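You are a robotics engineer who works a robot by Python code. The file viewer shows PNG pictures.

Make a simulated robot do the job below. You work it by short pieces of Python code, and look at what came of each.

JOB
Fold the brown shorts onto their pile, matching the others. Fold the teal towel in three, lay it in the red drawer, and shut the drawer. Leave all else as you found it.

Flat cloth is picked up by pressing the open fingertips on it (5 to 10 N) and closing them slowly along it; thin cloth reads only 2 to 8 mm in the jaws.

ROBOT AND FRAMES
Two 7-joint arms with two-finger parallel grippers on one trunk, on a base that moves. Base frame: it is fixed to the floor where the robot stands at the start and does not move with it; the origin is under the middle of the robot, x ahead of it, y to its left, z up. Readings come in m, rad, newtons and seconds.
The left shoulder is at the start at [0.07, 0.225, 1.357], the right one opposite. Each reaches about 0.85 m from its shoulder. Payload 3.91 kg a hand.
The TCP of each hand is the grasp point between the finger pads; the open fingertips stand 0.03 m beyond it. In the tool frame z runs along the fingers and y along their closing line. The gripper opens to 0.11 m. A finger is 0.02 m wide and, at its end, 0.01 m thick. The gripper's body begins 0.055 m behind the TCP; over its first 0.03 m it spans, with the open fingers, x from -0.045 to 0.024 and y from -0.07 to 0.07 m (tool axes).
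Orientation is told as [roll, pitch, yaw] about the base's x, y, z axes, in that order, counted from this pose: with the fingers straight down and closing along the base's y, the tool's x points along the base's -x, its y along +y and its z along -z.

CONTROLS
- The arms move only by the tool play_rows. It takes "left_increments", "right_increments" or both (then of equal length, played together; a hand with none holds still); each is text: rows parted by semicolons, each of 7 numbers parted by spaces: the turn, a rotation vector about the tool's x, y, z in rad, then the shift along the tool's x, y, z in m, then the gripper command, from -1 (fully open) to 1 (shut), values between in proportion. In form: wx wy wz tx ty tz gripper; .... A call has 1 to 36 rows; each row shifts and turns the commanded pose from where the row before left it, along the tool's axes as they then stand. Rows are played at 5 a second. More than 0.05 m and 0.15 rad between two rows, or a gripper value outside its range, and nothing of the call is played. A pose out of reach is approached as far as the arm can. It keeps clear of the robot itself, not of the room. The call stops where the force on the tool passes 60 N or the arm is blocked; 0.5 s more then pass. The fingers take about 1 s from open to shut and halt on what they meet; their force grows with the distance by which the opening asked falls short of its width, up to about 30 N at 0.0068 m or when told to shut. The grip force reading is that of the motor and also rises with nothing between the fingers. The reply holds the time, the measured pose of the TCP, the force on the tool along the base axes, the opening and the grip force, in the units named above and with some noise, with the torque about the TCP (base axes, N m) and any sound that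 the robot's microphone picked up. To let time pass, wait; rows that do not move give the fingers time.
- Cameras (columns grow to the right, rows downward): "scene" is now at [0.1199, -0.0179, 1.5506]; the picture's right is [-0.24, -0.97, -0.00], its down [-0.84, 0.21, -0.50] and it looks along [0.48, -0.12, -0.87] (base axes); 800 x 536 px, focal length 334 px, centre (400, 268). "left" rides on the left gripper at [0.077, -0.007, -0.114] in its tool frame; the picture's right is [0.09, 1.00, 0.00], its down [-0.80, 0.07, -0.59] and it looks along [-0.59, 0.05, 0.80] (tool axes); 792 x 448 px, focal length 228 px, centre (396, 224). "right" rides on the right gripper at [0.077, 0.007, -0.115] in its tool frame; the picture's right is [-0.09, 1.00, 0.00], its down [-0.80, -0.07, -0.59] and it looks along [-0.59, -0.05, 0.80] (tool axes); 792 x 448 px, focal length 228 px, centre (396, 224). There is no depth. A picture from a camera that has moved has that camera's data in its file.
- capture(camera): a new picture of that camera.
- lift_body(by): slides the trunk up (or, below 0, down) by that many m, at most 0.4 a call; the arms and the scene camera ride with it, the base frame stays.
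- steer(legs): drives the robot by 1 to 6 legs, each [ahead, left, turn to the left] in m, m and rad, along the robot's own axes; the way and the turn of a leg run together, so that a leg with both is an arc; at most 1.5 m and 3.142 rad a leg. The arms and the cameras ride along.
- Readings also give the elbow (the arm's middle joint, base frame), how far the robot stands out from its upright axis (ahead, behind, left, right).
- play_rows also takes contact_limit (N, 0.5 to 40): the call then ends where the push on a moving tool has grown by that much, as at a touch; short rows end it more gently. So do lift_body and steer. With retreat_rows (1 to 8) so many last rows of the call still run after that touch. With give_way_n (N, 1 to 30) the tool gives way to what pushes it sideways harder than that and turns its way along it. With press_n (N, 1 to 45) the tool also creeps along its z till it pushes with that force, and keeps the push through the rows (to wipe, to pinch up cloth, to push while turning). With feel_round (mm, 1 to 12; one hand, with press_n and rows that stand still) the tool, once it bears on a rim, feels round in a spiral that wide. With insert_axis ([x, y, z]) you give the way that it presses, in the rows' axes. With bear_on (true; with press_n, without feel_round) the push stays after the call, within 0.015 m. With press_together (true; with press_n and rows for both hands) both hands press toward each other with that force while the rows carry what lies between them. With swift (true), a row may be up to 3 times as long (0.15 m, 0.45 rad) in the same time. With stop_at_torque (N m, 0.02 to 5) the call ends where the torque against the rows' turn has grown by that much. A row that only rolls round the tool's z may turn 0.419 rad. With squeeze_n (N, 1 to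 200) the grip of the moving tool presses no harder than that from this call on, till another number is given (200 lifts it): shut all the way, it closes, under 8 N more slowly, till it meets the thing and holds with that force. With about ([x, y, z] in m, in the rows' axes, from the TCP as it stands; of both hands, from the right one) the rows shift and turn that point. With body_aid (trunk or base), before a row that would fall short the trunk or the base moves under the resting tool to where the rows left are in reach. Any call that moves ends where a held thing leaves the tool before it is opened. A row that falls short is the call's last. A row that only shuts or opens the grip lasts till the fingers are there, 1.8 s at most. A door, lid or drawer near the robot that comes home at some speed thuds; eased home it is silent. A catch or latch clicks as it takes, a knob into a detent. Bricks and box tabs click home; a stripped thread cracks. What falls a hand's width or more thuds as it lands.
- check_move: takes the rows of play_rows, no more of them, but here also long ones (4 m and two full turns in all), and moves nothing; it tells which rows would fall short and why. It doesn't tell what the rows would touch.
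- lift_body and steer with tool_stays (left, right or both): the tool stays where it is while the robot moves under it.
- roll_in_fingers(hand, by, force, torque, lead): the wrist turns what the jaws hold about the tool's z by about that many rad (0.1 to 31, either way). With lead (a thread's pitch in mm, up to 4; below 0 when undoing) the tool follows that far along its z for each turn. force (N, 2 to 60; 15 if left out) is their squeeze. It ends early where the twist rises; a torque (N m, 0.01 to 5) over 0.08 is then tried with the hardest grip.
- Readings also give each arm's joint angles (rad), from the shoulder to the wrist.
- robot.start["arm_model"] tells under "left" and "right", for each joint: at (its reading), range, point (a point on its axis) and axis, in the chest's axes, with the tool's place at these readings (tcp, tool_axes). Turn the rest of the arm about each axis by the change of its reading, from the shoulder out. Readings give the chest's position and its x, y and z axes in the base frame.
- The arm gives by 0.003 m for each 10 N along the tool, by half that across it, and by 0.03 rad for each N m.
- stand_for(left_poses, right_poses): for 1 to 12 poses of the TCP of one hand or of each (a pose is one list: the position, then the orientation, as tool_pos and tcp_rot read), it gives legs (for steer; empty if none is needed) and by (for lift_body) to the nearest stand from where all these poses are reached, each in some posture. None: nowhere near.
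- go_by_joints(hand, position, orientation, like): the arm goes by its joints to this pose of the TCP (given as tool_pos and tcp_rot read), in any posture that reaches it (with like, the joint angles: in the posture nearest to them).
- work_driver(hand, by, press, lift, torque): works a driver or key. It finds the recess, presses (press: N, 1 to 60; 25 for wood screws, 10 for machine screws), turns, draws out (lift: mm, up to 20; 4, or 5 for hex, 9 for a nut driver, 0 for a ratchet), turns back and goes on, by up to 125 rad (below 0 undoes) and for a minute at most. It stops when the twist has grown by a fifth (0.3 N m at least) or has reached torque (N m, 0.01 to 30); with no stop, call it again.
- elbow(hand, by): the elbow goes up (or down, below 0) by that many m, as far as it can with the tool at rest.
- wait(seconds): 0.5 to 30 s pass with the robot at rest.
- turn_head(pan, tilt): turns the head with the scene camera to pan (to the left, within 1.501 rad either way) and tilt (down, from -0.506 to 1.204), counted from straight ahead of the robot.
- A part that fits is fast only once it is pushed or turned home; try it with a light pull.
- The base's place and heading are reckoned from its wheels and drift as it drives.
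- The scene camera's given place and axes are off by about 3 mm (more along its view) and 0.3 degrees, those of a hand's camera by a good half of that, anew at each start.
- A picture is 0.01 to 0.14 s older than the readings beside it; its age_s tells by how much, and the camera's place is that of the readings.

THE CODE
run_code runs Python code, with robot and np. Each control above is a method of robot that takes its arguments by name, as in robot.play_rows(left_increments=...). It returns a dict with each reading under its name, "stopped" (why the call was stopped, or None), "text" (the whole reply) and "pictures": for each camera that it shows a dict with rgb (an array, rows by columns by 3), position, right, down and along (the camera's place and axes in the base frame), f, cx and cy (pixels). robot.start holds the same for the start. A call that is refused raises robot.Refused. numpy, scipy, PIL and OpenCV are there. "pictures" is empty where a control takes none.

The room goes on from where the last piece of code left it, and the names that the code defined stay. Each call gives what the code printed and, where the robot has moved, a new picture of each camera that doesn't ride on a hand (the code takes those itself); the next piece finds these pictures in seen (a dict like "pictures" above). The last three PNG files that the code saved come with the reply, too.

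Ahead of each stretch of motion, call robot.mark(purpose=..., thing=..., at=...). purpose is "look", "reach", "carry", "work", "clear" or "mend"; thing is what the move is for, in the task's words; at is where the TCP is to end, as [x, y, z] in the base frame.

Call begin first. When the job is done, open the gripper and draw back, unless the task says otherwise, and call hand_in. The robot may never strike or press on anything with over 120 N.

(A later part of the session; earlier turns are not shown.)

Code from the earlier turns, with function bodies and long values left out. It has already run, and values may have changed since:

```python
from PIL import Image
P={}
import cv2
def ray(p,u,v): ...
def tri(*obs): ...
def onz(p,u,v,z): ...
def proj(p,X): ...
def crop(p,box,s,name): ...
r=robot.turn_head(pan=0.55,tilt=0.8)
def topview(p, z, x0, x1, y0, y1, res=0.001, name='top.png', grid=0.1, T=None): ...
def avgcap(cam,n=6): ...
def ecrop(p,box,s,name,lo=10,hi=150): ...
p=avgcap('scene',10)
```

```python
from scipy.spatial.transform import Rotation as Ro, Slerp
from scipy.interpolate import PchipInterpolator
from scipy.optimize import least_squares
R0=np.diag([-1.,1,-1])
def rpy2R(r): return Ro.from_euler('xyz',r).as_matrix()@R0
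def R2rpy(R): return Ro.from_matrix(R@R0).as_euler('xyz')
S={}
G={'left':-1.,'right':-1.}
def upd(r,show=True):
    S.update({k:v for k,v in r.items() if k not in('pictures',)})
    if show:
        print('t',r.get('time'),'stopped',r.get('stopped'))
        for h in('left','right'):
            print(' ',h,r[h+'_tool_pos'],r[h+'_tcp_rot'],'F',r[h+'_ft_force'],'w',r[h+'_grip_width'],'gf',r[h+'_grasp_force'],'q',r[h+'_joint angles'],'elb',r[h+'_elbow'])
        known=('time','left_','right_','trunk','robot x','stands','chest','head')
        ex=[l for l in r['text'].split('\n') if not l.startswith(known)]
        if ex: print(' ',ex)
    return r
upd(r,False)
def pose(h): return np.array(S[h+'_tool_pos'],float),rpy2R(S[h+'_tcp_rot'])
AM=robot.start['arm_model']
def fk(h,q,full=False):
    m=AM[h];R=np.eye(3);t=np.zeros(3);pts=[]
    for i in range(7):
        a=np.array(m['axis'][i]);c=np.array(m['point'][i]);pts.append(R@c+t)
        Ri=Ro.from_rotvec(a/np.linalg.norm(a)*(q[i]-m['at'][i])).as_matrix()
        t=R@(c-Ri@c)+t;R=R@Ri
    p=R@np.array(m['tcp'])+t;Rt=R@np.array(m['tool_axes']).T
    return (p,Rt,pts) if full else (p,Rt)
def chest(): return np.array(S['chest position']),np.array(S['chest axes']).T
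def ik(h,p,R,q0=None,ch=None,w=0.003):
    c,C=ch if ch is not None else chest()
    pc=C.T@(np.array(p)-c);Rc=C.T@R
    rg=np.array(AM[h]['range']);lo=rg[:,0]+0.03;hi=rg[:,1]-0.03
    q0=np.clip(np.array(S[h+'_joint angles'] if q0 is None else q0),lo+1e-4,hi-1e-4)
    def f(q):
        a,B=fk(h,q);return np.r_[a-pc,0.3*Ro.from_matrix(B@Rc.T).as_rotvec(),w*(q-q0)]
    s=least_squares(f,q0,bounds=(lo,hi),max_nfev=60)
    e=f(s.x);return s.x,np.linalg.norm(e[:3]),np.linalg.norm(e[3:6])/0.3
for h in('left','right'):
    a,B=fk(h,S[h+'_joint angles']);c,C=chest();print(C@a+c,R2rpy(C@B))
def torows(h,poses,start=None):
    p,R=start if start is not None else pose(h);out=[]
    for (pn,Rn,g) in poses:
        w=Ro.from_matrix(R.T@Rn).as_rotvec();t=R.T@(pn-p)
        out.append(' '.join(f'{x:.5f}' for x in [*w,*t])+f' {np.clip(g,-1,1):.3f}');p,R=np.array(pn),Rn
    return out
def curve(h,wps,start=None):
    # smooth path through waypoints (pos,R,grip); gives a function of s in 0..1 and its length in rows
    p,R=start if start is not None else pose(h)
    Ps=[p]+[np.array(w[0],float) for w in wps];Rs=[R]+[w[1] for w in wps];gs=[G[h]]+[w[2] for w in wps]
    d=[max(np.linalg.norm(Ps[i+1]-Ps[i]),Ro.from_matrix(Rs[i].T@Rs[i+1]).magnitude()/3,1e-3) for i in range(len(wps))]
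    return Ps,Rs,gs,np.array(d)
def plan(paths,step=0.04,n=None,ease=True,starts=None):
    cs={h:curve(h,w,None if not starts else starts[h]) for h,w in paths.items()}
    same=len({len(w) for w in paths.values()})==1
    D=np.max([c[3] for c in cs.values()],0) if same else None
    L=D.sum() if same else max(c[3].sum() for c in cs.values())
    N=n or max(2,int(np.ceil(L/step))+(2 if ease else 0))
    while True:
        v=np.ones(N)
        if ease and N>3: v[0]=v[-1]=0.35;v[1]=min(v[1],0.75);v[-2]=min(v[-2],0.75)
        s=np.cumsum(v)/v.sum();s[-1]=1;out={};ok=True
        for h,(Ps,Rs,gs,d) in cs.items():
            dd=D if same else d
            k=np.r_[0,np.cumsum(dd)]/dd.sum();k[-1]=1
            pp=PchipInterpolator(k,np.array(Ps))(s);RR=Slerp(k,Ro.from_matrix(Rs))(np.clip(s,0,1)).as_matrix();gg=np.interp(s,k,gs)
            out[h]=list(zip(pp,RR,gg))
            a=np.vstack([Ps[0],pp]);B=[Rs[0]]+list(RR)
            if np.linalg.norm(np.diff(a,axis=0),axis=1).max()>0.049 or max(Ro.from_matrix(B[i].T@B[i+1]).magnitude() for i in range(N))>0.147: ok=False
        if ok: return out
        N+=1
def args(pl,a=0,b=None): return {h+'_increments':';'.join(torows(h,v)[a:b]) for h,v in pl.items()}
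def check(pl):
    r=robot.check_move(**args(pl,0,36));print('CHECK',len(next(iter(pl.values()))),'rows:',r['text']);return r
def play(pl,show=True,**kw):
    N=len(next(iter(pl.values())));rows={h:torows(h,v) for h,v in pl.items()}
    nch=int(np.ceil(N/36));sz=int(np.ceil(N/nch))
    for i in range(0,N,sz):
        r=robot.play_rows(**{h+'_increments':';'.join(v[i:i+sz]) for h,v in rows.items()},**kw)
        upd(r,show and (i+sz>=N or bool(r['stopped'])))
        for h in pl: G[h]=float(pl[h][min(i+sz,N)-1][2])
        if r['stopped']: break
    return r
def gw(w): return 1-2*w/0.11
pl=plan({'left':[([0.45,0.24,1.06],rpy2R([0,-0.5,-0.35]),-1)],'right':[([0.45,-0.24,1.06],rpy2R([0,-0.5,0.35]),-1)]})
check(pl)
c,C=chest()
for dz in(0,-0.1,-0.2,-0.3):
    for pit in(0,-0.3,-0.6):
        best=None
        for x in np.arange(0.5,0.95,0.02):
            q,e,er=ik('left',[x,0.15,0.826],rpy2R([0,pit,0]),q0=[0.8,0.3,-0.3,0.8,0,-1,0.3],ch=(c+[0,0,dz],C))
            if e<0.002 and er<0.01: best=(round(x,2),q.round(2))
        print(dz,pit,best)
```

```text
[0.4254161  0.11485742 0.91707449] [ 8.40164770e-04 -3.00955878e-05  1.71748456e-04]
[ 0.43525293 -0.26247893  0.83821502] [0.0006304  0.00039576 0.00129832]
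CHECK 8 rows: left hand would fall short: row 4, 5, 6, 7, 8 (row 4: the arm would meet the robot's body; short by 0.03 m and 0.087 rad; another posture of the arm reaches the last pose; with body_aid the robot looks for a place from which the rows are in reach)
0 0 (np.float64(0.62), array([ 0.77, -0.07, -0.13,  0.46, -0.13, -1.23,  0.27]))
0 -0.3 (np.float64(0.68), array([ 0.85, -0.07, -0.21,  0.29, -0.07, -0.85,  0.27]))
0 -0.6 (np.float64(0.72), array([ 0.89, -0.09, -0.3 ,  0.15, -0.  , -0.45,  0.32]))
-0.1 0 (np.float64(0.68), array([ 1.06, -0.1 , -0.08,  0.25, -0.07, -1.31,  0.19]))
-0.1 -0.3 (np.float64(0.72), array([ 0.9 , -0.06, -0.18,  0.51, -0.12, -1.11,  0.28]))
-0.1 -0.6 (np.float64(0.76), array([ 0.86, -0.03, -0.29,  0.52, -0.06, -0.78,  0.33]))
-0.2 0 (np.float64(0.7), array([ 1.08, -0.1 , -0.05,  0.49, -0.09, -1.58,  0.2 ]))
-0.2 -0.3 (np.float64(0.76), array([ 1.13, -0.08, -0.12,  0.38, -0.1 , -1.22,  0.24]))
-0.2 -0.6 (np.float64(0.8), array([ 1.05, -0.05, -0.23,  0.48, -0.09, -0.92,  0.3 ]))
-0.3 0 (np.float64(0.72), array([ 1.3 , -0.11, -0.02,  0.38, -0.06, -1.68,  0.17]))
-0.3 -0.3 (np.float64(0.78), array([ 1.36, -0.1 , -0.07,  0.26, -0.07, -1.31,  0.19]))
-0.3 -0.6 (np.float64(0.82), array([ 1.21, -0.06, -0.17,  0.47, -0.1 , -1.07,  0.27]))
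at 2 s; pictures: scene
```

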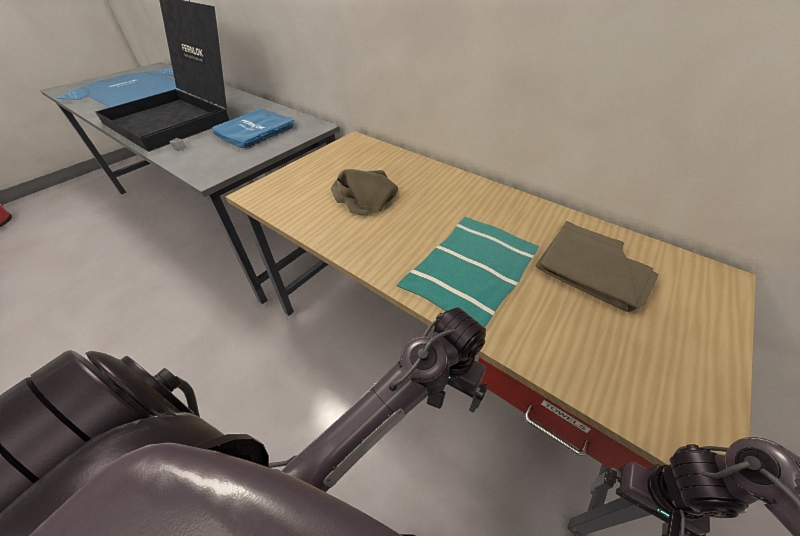

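```python
for (x,y,z,pit,yaw) in [(0.5,0.26,1.05,-0.4,-0.3),(0.52,0.24,1.08,-0.5,-0.2),(0.5,0.3,1.1,-0.4,-0.4),(0.52,0.28,1.12,-0.5,0),(0.48,0.28,1.12,-0.3,0)]:
    pl=plan({'left':[([x,y,z],rpy2R([0,pit,yaw]),-1)],'right':[([x,-y,z],rpy2R([0,pit,-yaw]),-1)]})
    print((x,y,z,pit,yaw));check(pl)
print(robot.stand_for(left_poses=[[1.0,0.85,0.83,0,0,-0.105],[1.13,0.95,0.83,0,0,-0.105]],right_poses=[[1.0,0.7,0.83,0,0,-0.105]])['text'])
```

```text
(0.5, 0.26, 1.05, -0.4, -0.3)
CHECK 8 rows: left hand would fall short: row 3, 4, 5, 6, 7, 8 (row 3: the arm would meet the robot's body; short by 0.011 m and 0.035 rad; another posture of the arm reaches the last pose; with body_aid the robot looks for a place from which the rows are in reach)
(0.52, 0.24, 1.08, -0.5, -0.2)
CHECK 9 rows: left hand would fall short: row 5, 6, 7, 8, 9 (row 5: the arm would meet the robot's body; short by 0.031 m and 0.07 rad; another posture of the arm reaches the last pose; with body_aid the robot looks for a place from which the rows are in reach)
(0.5, 0.3, 1.1, -0.4, -0.4)
CHECK 9 rows: left hand would fall short: row 3, 4, 5, 6, 7, 8, 9 (row 3: the arm would meet the robot's body; short by 0.028 m and 0.052 rad; another posture of the arm reaches the last pose; with body_aid the robot looks for a place from which the rows are in reach)
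(0.52, 0.28, 1.12, -0.5, 0)
CHECK 10 rows: left hand would fall short: row 5, 6, 7, 8, 9, 10 (row 5: the arm would meet the robot's body; short by 0.034 m and 0.07 rad; another posture of the arm reaches the last pose; with body_aid the robot looks for a place from which the rows are in reach)
(0.48, 0.28, 1.12, -0.3, 0)
CHECK 10 rows: left hand would fall short: row 3, 4, 5, 6, 7, 8, 9, 10 (row 3: the arm would meet the robot's body; short by 0.01 m and 0.017 rad; another posture of the arm reaches the last pose; with body_aid the robot looks for a place from which the rows are in reach)
legs: [[0.6, 0.675, 0.0]]
by: -0.1
at 2 s; pictures: scene
```

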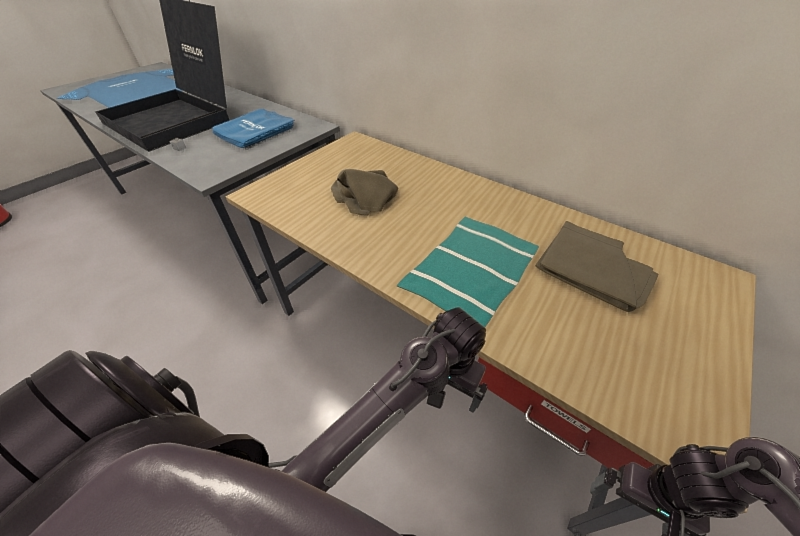

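```python
def scan(h,p,R,ch=None,seed=None):
    c,C=ch if ch is not None else chest();pc=C.T@(np.array(p)-c);Rc=C.T@R
    rg=np.array(AM[h]['range']);out=[]
    q=np.array(seed if seed is not None else [0.5,0.2,-0.3,1.3,-0.2,-1.2,0.4])
    for q2 in np.arange(0.0,1.5,0.15):
        def f(q):
            a,B=fk(h,q);return np.r_[a-pc,0.3*Ro.from_matrix(B@Rc.T).as_rotvec(),0.3*(q[1]-q2)]
        s=least_squares(f,np.clip(q,rg[:,0]+1e-3,rg[:,1]-1e-3),bounds=(rg[:,0],rg[:,1]),max_nfev=60);q=s.x
        if np.linalg.norm(s.fun)<0.002:
            el=C@fk(h,q,True)[2][3]+c
            out.append((q.copy(),el,np.minimum(q-rg[:,0],rg[:,1]-q).min()));print(q.round(2),el.round(2),round(out[-1][2],2))
    return out
scan('left',[0.48,0.26,1.05],rpy2R([0,-0.4,-0.2]));print()
scan('right',[0.48,-0.26,1.05],rpy2R([0,-0.4,0.2]));print()
c,C=chest()
scan('left',[0.6,0.1,0.83],rpy2R([0,0,0]),ch=(c+[0,0,-0.15],C));print()
scan('left',[0.6,0.1,1.3],rpy2R([0,-0.9,0]),ch=(c+[0,0,-0.15],C));print()
```

```text
[ 0.04 -0.    0.04  2.09  0.51 -1.76 -0.72] [0.1  0.23 1.06] 0.25
[ 0.08  0.15 -0.1   2.06  0.92 -1.81 -0.94] [0.11 0.27 1.06] 0.2
[ 0.14  0.3  -0.25  2.02  1.26 -1.88 -1.1 ] [0.13 0.31 1.07] 0.13

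[ 0.04 -0.    0.04  2.09  0.51 -1.76 -0.72] [ 0.1  -0.23  1.06] 0.25
[ 0.08  0.15 -0.1   2.06  0.92 -1.81 -0.94] [ 0.11 -0.27  1.06] 0.2
[ 0.14  0.3  -0.25  2.02  1.26 -1.88 -1.1 ] [ 0.13 -0.31  1.07] 0.13

[ 1.32  0.15 -1.44  0.72 -1.44 -0.23  2.11] [0.36 0.25 1.13] 0.03

[ 1.13 -0.   -0.38  1.76  0.21 -1.98  0.18] [0.35 0.22 1.09] 0.03
at 2 s; pictures: none, as the robot has not moved
```

```python
def rot(a,th):
    K=np.array([[0,-a[2],a[1]],[a[2],0,-a[0]],[-a[1],a[0],0]]);return np.eye(3)+np.sin(th)*K+(1-np.cos(th))*K@K
AX={h:[np.array(a)/np.linalg.norm(a) for a in AM[h]['axis']] for h in AM};PT={h:[np.array(a) for a in AM[h]['point']] for h in AM}
def fkj(h,q):
    m=AM[h];R=np.eye(3);t=np.zeros(3);pts=[];ax=[]
    for i in range(7):
        a=AX[h][i];c=PT[h][i];pts.append(R@c+t);ax.append(R@a)
        Ri=rot(a,q[i]-m['at'][i]);t=R@(c-Ri@c)+t;R=R@Ri
    p=R@np.array(m['tcp'])+t;Rt=R@np.array(m['tool_axes']).T
    pts=np.array(pts);ax=np.array(ax)
    return p,Rt,pts,np.vstack([np.cross(ax,p-pts).T,0.3*ax.T])
def ikd(h,pc,Rc,q,it=60):
    rg=np.array(AM[h]['range']);q=np.array(q,float)
    for _ in range(it):
        a,B,pts,J=fkj(h,q);E=Rc@B.T
        e=np.r_[pc-a,0.3*cv2.Rodrigues(E)[0].ravel()]
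        if np.linalg.norm(e)<5e-4: return q,True,pts
        dq=J.T@np.linalg.solve(J@J.T+1e-4*np.eye(6),e);dq*=min(1,0.4/np.abs(dq).max())
        q=np.clip(q+dq,rg[:,0],rg[:,1])
    return q,False,pts
rng=np.random.default_rng(0)
def fam(h,p,R,ch=None,n=80,show=True):
    c,C=ch if ch is not None else chest();pc=C.T@(np.array(p)-c);Rc=C.T@R;rg=np.array(AM[h]['range']);out=[]
    for _ in range(n):
        q0=np.array([rng.uniform(-.5,1.8),rng.uniform(0,1.5),rng.uniform(-1.8,1.0),rng.uniform(.5,2.2),rng.uniform(-1.3,1.3),rng.uniform(-1.9,.5),rng.uniform(-2,2)])
        q,ok,pts=ikd(h,pc,Rc,q0)
        if ok and all(np.abs(q-o[0]).max()>0.3 for o in out): out.append((q,C@pts[3]+c,np.minimum(q-rg[:,0],rg[:,1]-q).min()))
    out.sort(key=lambda o:o[0][2])
    if show:
        for o in out: print(o[0].round(2),o[1].round(2),round(o[2],2))
        print()
    return out
fam('left',[0.48,0.26,1.05],rpy2R([0,-0.4,-0.2]))
fam('left',[0.6,0.1,0.83],rpy2R([0,0,0]),ch=(c+[0,0,-0.15],C))
fam('left',[0.45,0.25,0.83],rpy2R([0,0,0]),ch=(c+[0,0,-0.15],C))
fam('left',[0.6,0.15,1.3],rpy2R([0,-1.1,0]),ch=(c+[0,0,-0.15],C));
```

```text
[ 1.47  1.2  -1.67  2.04 -1.07 -0.35  2.12] [0.2  0.5  1.34] 0.39
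[ 1.18  1.19 -1.33  2.03 -1.17 -0.4   2.08] [0.19 0.5  1.31] 0.3
[ 0.88  1.15 -0.97  2.01 -1.28 -0.46  2.03] [0.18 0.49 1.28] 0.19
[ 0.56  0.99 -0.54  1.98 -1.47 -0.59  1.96] [0.18 0.47 1.22] 0.0
[ 0.21  0.41 -0.36  1.98  1.47 -1.95 -1.18] [0.15 0.34 1.09] 0.0
[ 0.12  0.25 -0.2   2.03  1.16 -1.85 -1.06] [0.13 0.3  1.07] 0.15
[ 0.07  0.13 -0.08  2.06  0.86 -1.8  -0.91] [0.11 0.26 1.06] 0.21
[ 0.03 -0.01  0.05  2.09  0.47 -1.76 -0.7 ] [0.1  0.22 1.06] 0.25
[ 0.04 -0.15  0.2   2.1   0.03 -1.74 -0.46] [0.1  0.18 1.06] 0.25
[ 0.07 -0.25  0.32  2.1  -0.29 -1.75 -0.28] [0.11 0.16 1.07] 0.15
[-0.83  2.32  0.36  2.09 -0.55 -0.14  2.4 ] [0.24 0.44 1.49] 0.24
[ 0.18 -0.4   0.54  2.07 -0.81 -1.79 -0.  ] [0.14 0.12 1.08] 0.01

[ 1.3   0.15 -1.39  0.71 -1.45 -0.28  2.09] [0.36 0.25 1.13] 0.01
[ 0.67 -0.13 -0.38  1.05  0.77 -1.77 -0.39] [0.27 0.18 0.98] 0.24
[ 0.84 -0.24 -0.35  0.72  1.44 -1.68 -1.03] [0.3  0.15 1.03] 0.03
[ 0.62 -0.12 -0.31  1.12  0.43 -1.76 -0.11] [0.26 0.18 0.98] 0.24
[ 0.59 -0.13 -0.2   1.16  0.03 -1.76  0.21] [0.25 0.18 0.97] 0.25
[ 0.61 -0.15 -0.08  1.13 -0.42 -1.76  0.56] [0.26 0.18 0.98] 0.24
[ 0.65 -0.16  0.01  1.06 -0.74 -1.77  0.82] [0.27 0.18 0.98] 0.24
[ 0.83 -0.13  0.08  0.78 -1.36 -1.72  1.41] [0.3  0.19 1.02] 0.1

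[ 1.13  0.92 -1.36  1.72 -1.47 -0.28  2.33] [0.25 0.45 1.13] 0.0
[ 0.09  0.19 -0.15  1.86  0.54 -1.97 -0.37] [0.12 0.28 0.91] 0.04
[ 0.06  0.04  0.02  1.88  0.11 -1.94 -0.13] [0.11 0.24 0.91] 0.06
[ 0.09 -0.12  0.21  1.87 -0.37 -1.95  0.14] [0.12 0.19 0.91] 0.05
[ 0.14 -0.23  0.36  1.85 -0.7  -1.99  0.32] [0.13 0.16 0.92] 0.02
[-1.13  2.52  0.52  1.84 -0.74  0.16  2.67] [0.3  0.39 1.3 ] 0.02

[ 2.67  0.6  -2.16  1.87 -1.   -0.16  2.79] [0.2  0.38 1.43] 0.21
[ 2.04  0.71 -1.34  1.78 -1.47 -0.5   2.56] [0.28 0.41 1.32] 0.0
[ 1.26  0.36 -0.77  1.82  1.28 -1.96 -0.5 ] [0.35 0.32 1.13] 0.05
[ 1.08  0.23 -0.52  1.89  0.78 -1.84 -0.23] [0.34 0.28 1.08] 0.17
[ 0.99  0.12 -0.34  1.93  0.33 -1.8   0.03] [0.33 0.25 1.06] 0.21
[ 0.96  0.02 -0.21  1.94 -0.06 -1.79  0.26] [0.33 0.23 1.05] 0.21
[ 0.96 -0.12 -0.03  1.92 -0.54 -1.81  0.55] [0.33 0.19 1.05] 0.19
[ 1.   -0.23  0.09  1.88 -0.87 -1.85  0.74] [0.33 0.16 1.06] 0.15
[ 1.08 -0.4   0.29  1.82 -1.3  -1.96  0.96] [0.33 0.11 1.09] 0.0
[-0.43  2.57  0.92  1.87 -0.96 -0.14  2.81] [0.19 0.38 1.44] 0.0
[-0.7   2.45  1.28  1.84 -1.19 -0.28  2.69] [0.23 0.4  1.39] 0.12
at 2 s; pictures: none, as the robot has not moved
```

```python
TH=-0.106;TO=np.array([0.56,-0.457,0]);TZ=0.795
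RT=Ro.from_euler('z',TH).as_matrix()
def T2B(a): return np.asarray(a,float)@RT.T+TO
def B2T(a): return (np.asarray(a,float)-TO)@RT
for (x,y,z,pit,yaw) in [(0.5,0.2,1.05,-0.4,-0.3),(0.5,0.2,1.05,-0.4,0),(0.5,0.24,1.05,-0.4,0.2),(0.5,0.16,1.08,-0.4,-0.2)]:
    pl=plan({'left':[([x,y,z],rpy2R([0,pit,yaw]),-1)],'right':[([0.48,-0.26,1.05],rpy2R([0,-0.4,0.2]),-1)]})
    print((x,y,z,pit,yaw));check(pl)
for z in (0.8,0.7):
  pl=plan({'right':[([0.4,0,z],rpy2R([0,0.3,0.8]),-1),([0.1,0,z],rpy2R([0,0.6,1.2]),-1)]},step=0.025)
  check(pl);print([(i+1,p[0].round(2).tolist()) for i,p in enumerate(pl['right'])][10:])
```

```text
(0.5, 0.2, 1.05, -0.4, -0.3)
CHECK 8 rows: left hand would fall short: row 4, 5, 6, 7, 8 (row 4: the arm would meet the robot's body; short by 0.019 m and 0.052 rad; another posture of the arm reaches the last pose; with body_aid the robot looks for a place from which the rows are in reach)
(0.5, 0.2, 1.05, -0.4, 0)
CHECK 8 rows: every row is in reach
(0.5, 0.24, 1.05, -0.4, 0.2)
CHECK 8 rows: every row is in reach
(0.5, 0.16, 1.08, -0.4, -0.2)
CHECK 8 rows: left hand would fall short: row 4, 5, 6, 7, 8 (row 4: the arm would meet the robot's body; short by 0.009 m and 0.017 rad; another posture of the arm reaches the last pose; with body_aid the robot looks for a place from which the rows are in reach)
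CHECK 26 rows: right hand would fall short: row 10, 11, 12, 13, 14, 15, 16, 17, 18, 19, 20, 21, 22, 23, 24, 25, 26 (row 10: the arm would meet the other arm; short by 0.006 m and 0.035 rad; no clear posture reaches the last pose from here; it does with the base 0.0 m ahead and 0.1 to the left; it does with the tool turned by [0.227, 0.07, -0.105] rad about the base axes; with body_aid the robot looks for a place from which the rows are in reach)
[(11, [0.41, -0.01, 0.8]), (12, [0.4, -0.0, 0.8]), (13, [0.4, 0.0, 0.8]), (14, [0.39, 0.0, 0.8]), (15, [0.38, 0.0, 0.8]), (16, [0.36, 0.0, 0.8]), (17, [0.34, 0.0, 0.8]), (18, [0.32, 0.0, 0.8]), (19, [0.29, 0.0, 0.8]), (20, [0.26, 0.0, 0.8]), (21, [0.24, 0.0, 0.8]), (22, [0.2, 0.0, 0.8]), (23, [0.17, 0.0, 0.8]), (24, [0.14, 0.0, 0.8]), (25, [0.11, 0.0, 0.8]), (26, [0.1, 0.0, 0.8])]
CHECK 26 rows: right hand would fall short: row 11, 12, 13, 14, 15, 16, 17, 18, 19, 20, 21, 22, 23, 24, 25, 26 (row 11: the arm would meet the robot's body; short by 0.012 m and 0.052 rad; another posture of the arm reaches the last pose; with body_aid the robot looks for a place from which the rows are in reach)
[(11, [0.41, -0.01, 0.71]), (12, [0.41, -0.0, 0.7]), (13, [0.4, 0.0, 0.7]), (14, [0.39, 0.0, 0.7]), (15, [0.38, 0.0, 0.7]), (16, [0.36, 0.0, 0.7]), (17, [0.34, 0.0, 0.7]), (18, [0.32, 0.0, 0.7]), (19, [0.3, 0.0, 0.7]), (20, [0.27, 0.0, 0.7]), (21, [0.24, 0.0, 0.7]), (22, [0.21, 0.0, 0.7]), (23, [0.17, 0.0, 0.7]), (24, [0.14, 0.0, 0.7]), (25, [0.11, 0.0, 0.7]), (26, [0.1, 0.0, 0.7])]
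at 2 s; pictures: scene
```

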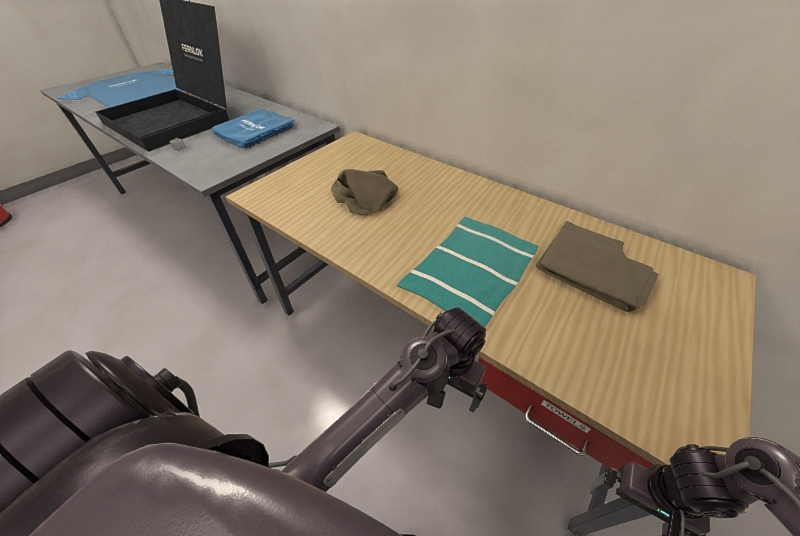

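```python
def leg_to(x,y,th):
    x0,y0,h0=S['robot x, y, heading'];d=th-h0
    v=Ro.from_euler('z',-(h0+d/2)).as_matrix()[:2,:2]@np.array([x-x0,y-y0])
    k=1 if abs(d)<1e-6 else (d/2)/np.sin(d/2)
    return [float(v[0]*k),float(v[1]*k),float(d)]
pl=plan({'left':[([0.5,0.21,1.05],rpy2R([0,-0.45,0.0]),-1)],'right':[([0.49,-0.22,1.05],rpy2R([0,-0.45,0.1]),-1)]})
r=check(pl)
if 'every row' in r['text']:
    robot.mark(purpose='reach',thing='brown shorts',at=[0.5,0.21,1.05])
    play(pl)
    P['l1']=avgcap('left',4);P['r1']=avgcap('right',4)
    b=T2B([-0.28,1.30,0])
    robot.mark(purpose='reach',thing='brown shorts',at=[float(b[0]+0.52),float(b[1]+0.15),1.05])
    r=upd(robot.steer(legs=[leg_to(b[0],b[1],TH)]));print(r['robot x, y, heading'],r['stands out'],b)
    r=upd(robot.turn_head(pan=0,tilt=0.9),False)
    P['s3']=avgcap('scene');P['l3']=avgcap('left');P['r3']=avgcap('right')
    for k in('r1','l3','r3'): Image.fromarray(P[k]['rgb'][::-1,::-1]).resize((1584,896),Image.BICUBIC).save(k+'.png')
```

```text
CHECK 8 rows: every row is in reach
t 4.3 stopped None
  left [0.4989, 0.2108, 1.0508] [-0.002, -0.452, -0.002] F [-1.1, -0.3, -1.2] w 0.1099 gf 0.1 q [0.007, 0.003, -0.026, 2.096, -0.061, -1.649, 0.084] elb [0.092, 0.225, 1.058]
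  right [0.4882, -0.2181, 1.0513] [-0.002, -0.452, 0.101] F [0.8, 0.5, 0.0] w 0.1099 gf 0.0 q [0.932, 1.019, -1.033, 2.039, -1.33, -0.616, 2.255] elb [0.214, -0.472, 1.263]
  ["left joints allow a turn about the tool's z of: [1.745, -3.665]", "right joints allow a turn about the tool's z of: [0.698, -5.411]"]
t 9.0 stopped None
  left [0.9231, 0.9997, 1.0501] [-0.003, -0.45, -0.108] F [-0.7, 0.7, 0.3] w 0.1099 gf 0.0 q [0.003, 0.002, -0.024, 2.1, -0.061, -1.649, 0.082] elb [0.519, 1.056, 1.058]
  right [0.8673, 0.5743, 1.0516] [-0.003, -0.452, -0.005] F [-0.1, 0.5, 0.1] w 0.1099 gf 0.0 q [0.932, 1.021, -1.033, 2.04, -1.332, -0.616, 2.257] elb [0.567, 0.349, 1.263]
[0.4038, 0.8456, -0.11] [0.52, 0.26, 0.28, 0.55] [0.41911366 0.86532789 0.        ]
at 10 s; pictures: scene, r1.png, l3.png, r3.png
```

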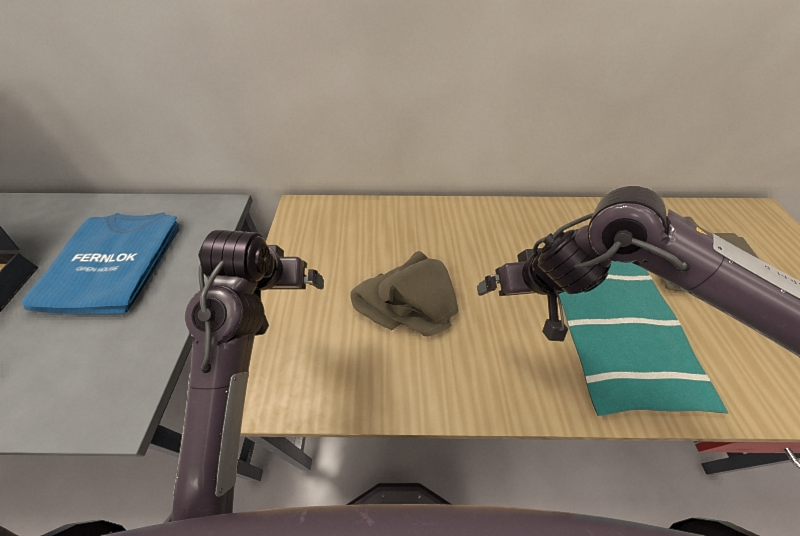

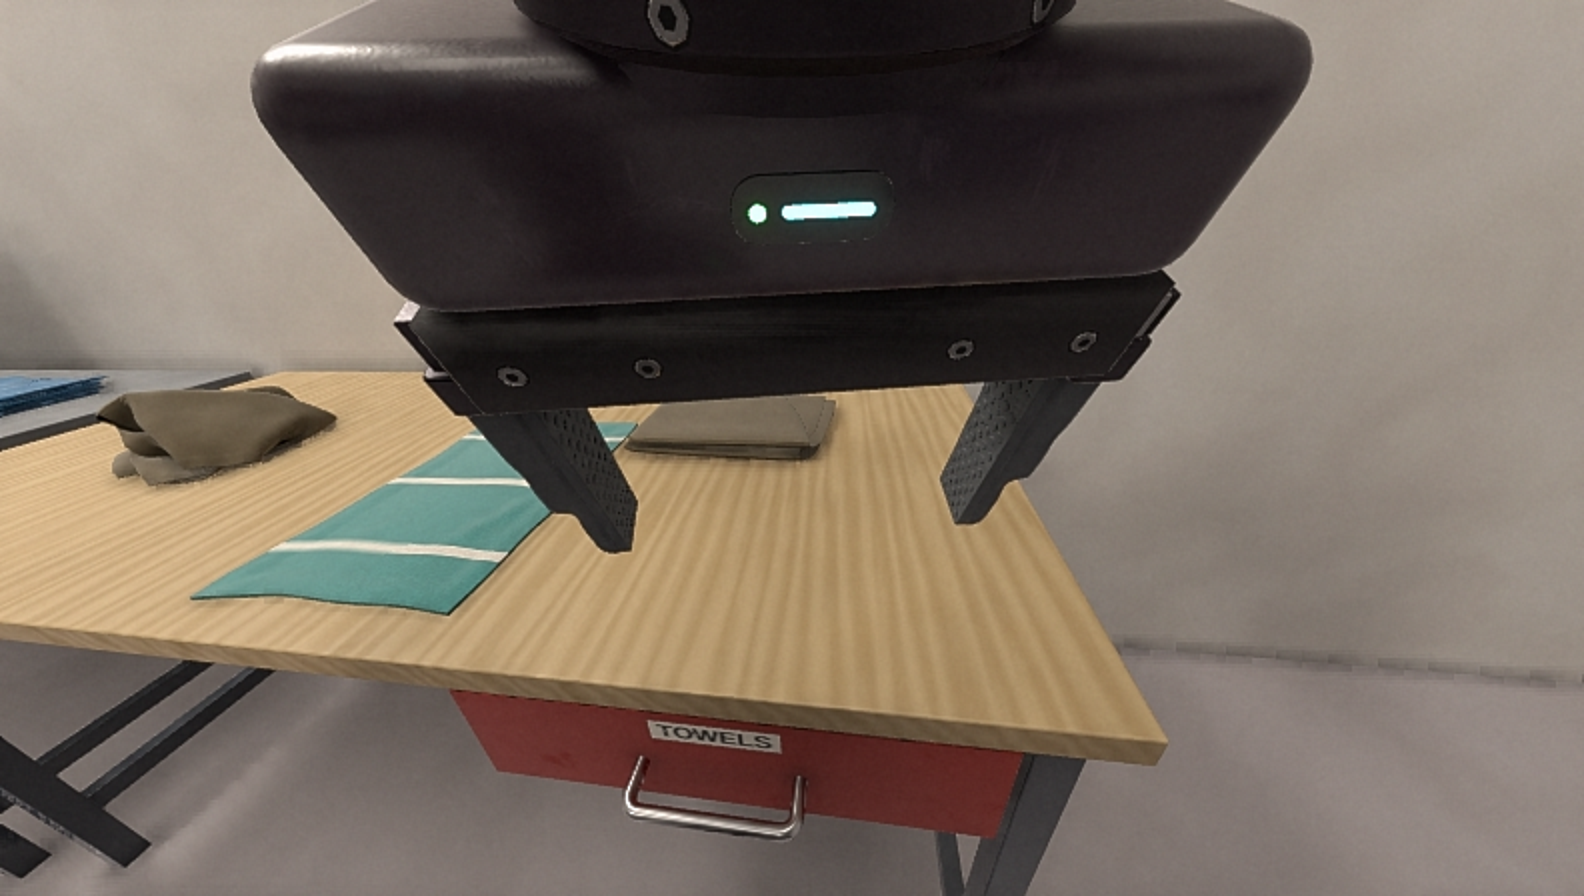

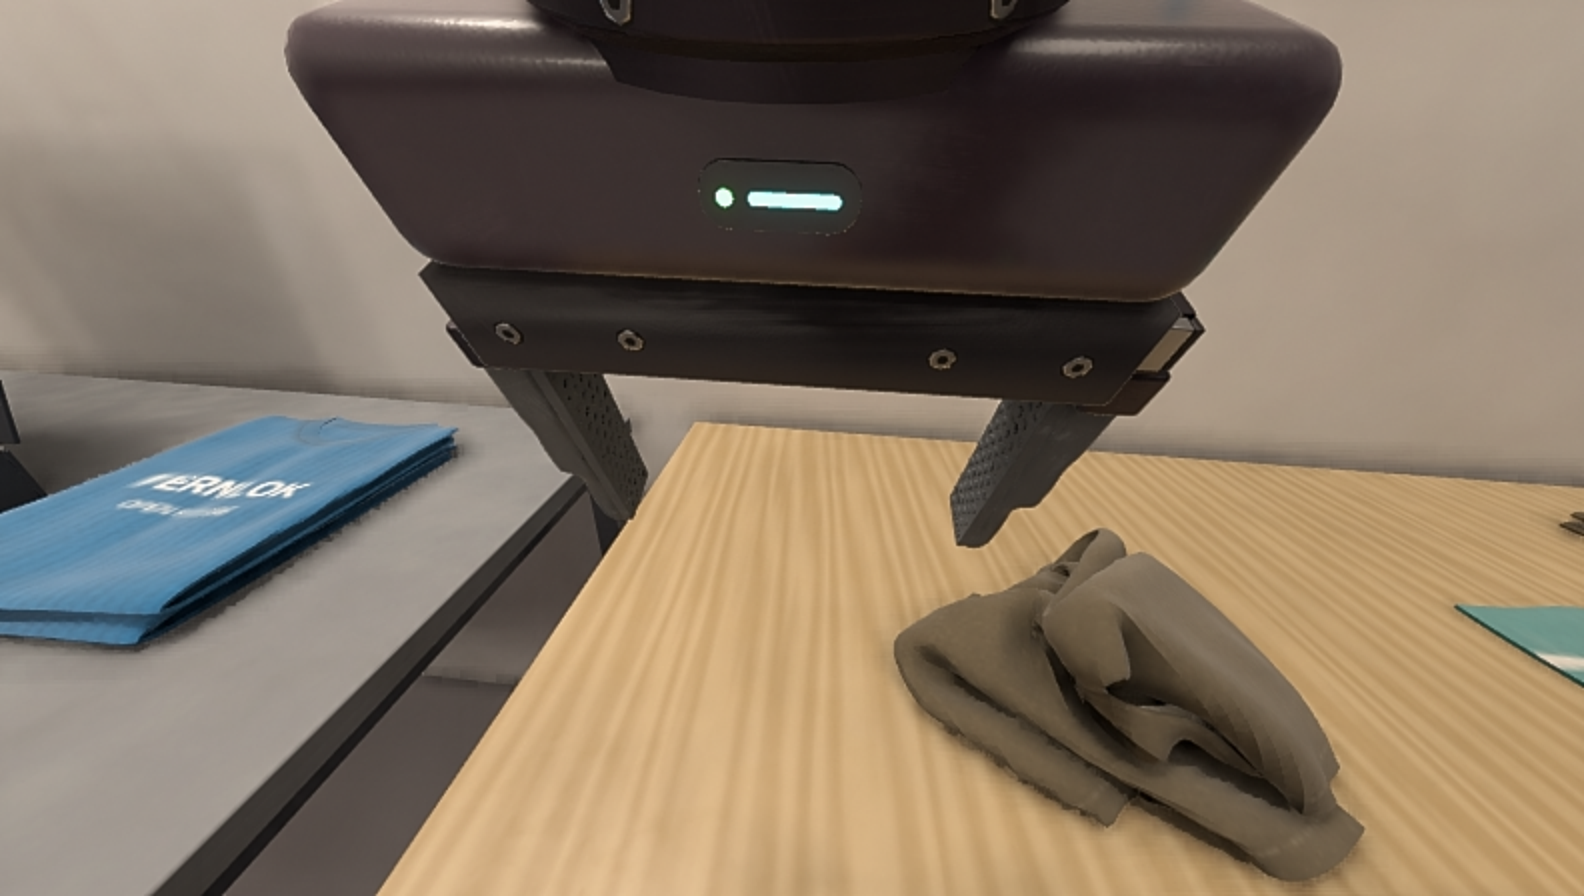

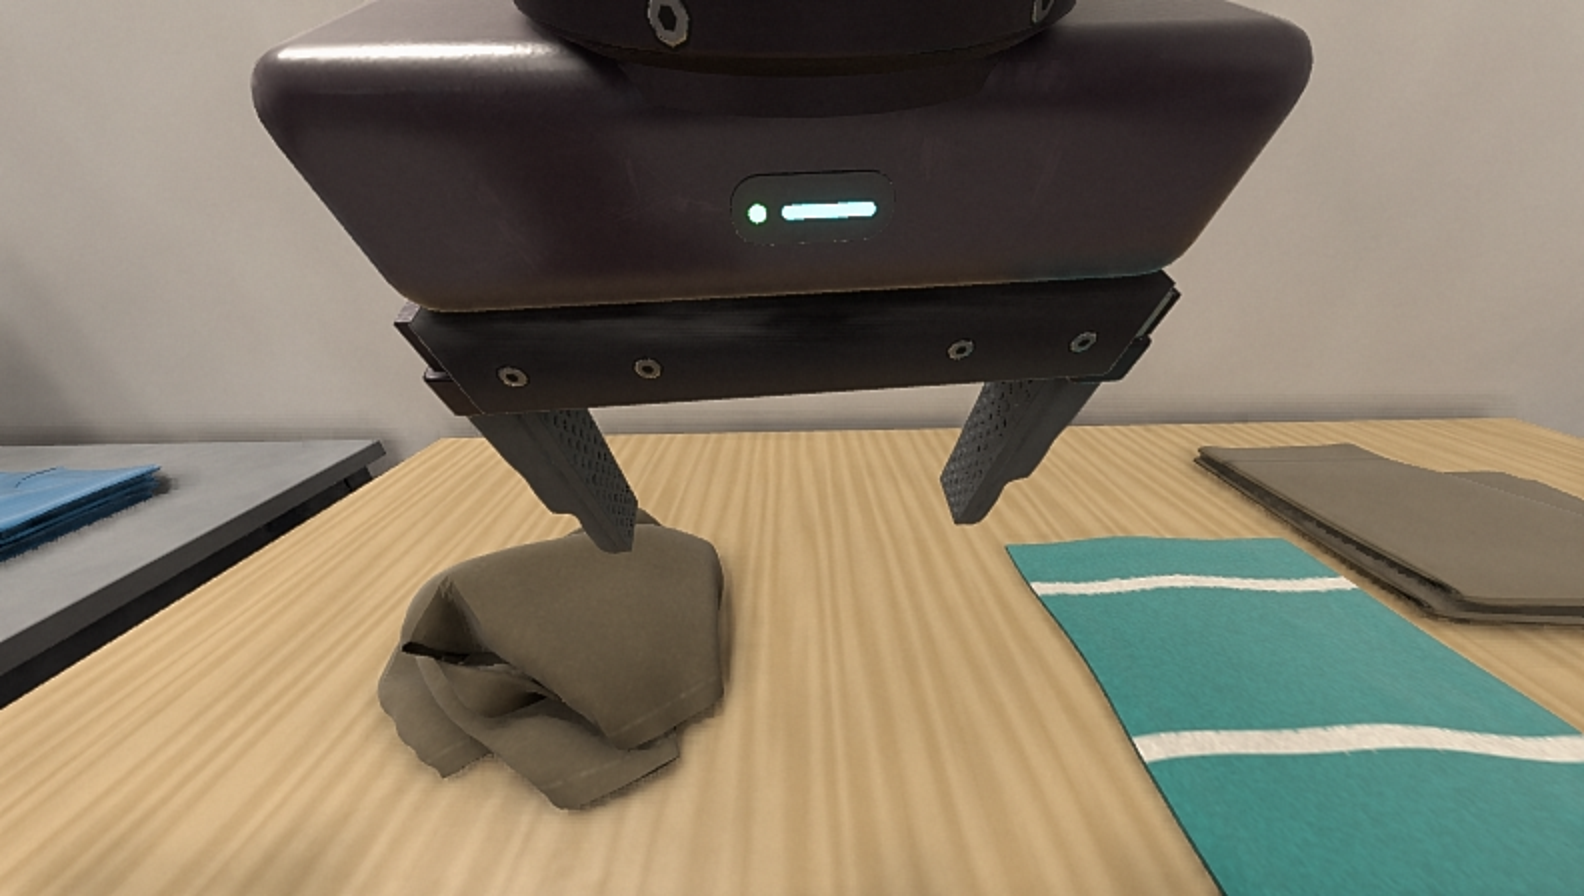

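```python
def flip(p):
    q=dict(p);q['rgb']=np.ascontiguousarray(p['rgb'][::-1,::-1]);
    if 'rgbf' in p:q['rgbf']=np.ascontiguousarray(p['rgbf'][::-1,::-1])
    q['right']=-np.array(p['right']);q['down']=-np.array(p['down']);return q
L3=flip(P['l3']);R3=flip(P['r3'])
ecrop(L3,(435,250,695,448),6,'a.png',20,170)
ecrop(R3,(175,245,385,415),7,'b.png',20,160)
ecrop(P['s3'],(340,240,470,345),11,'c.png',20,150)
```

```text
at 10 s; pictures: a.png, b.png, c.png
```

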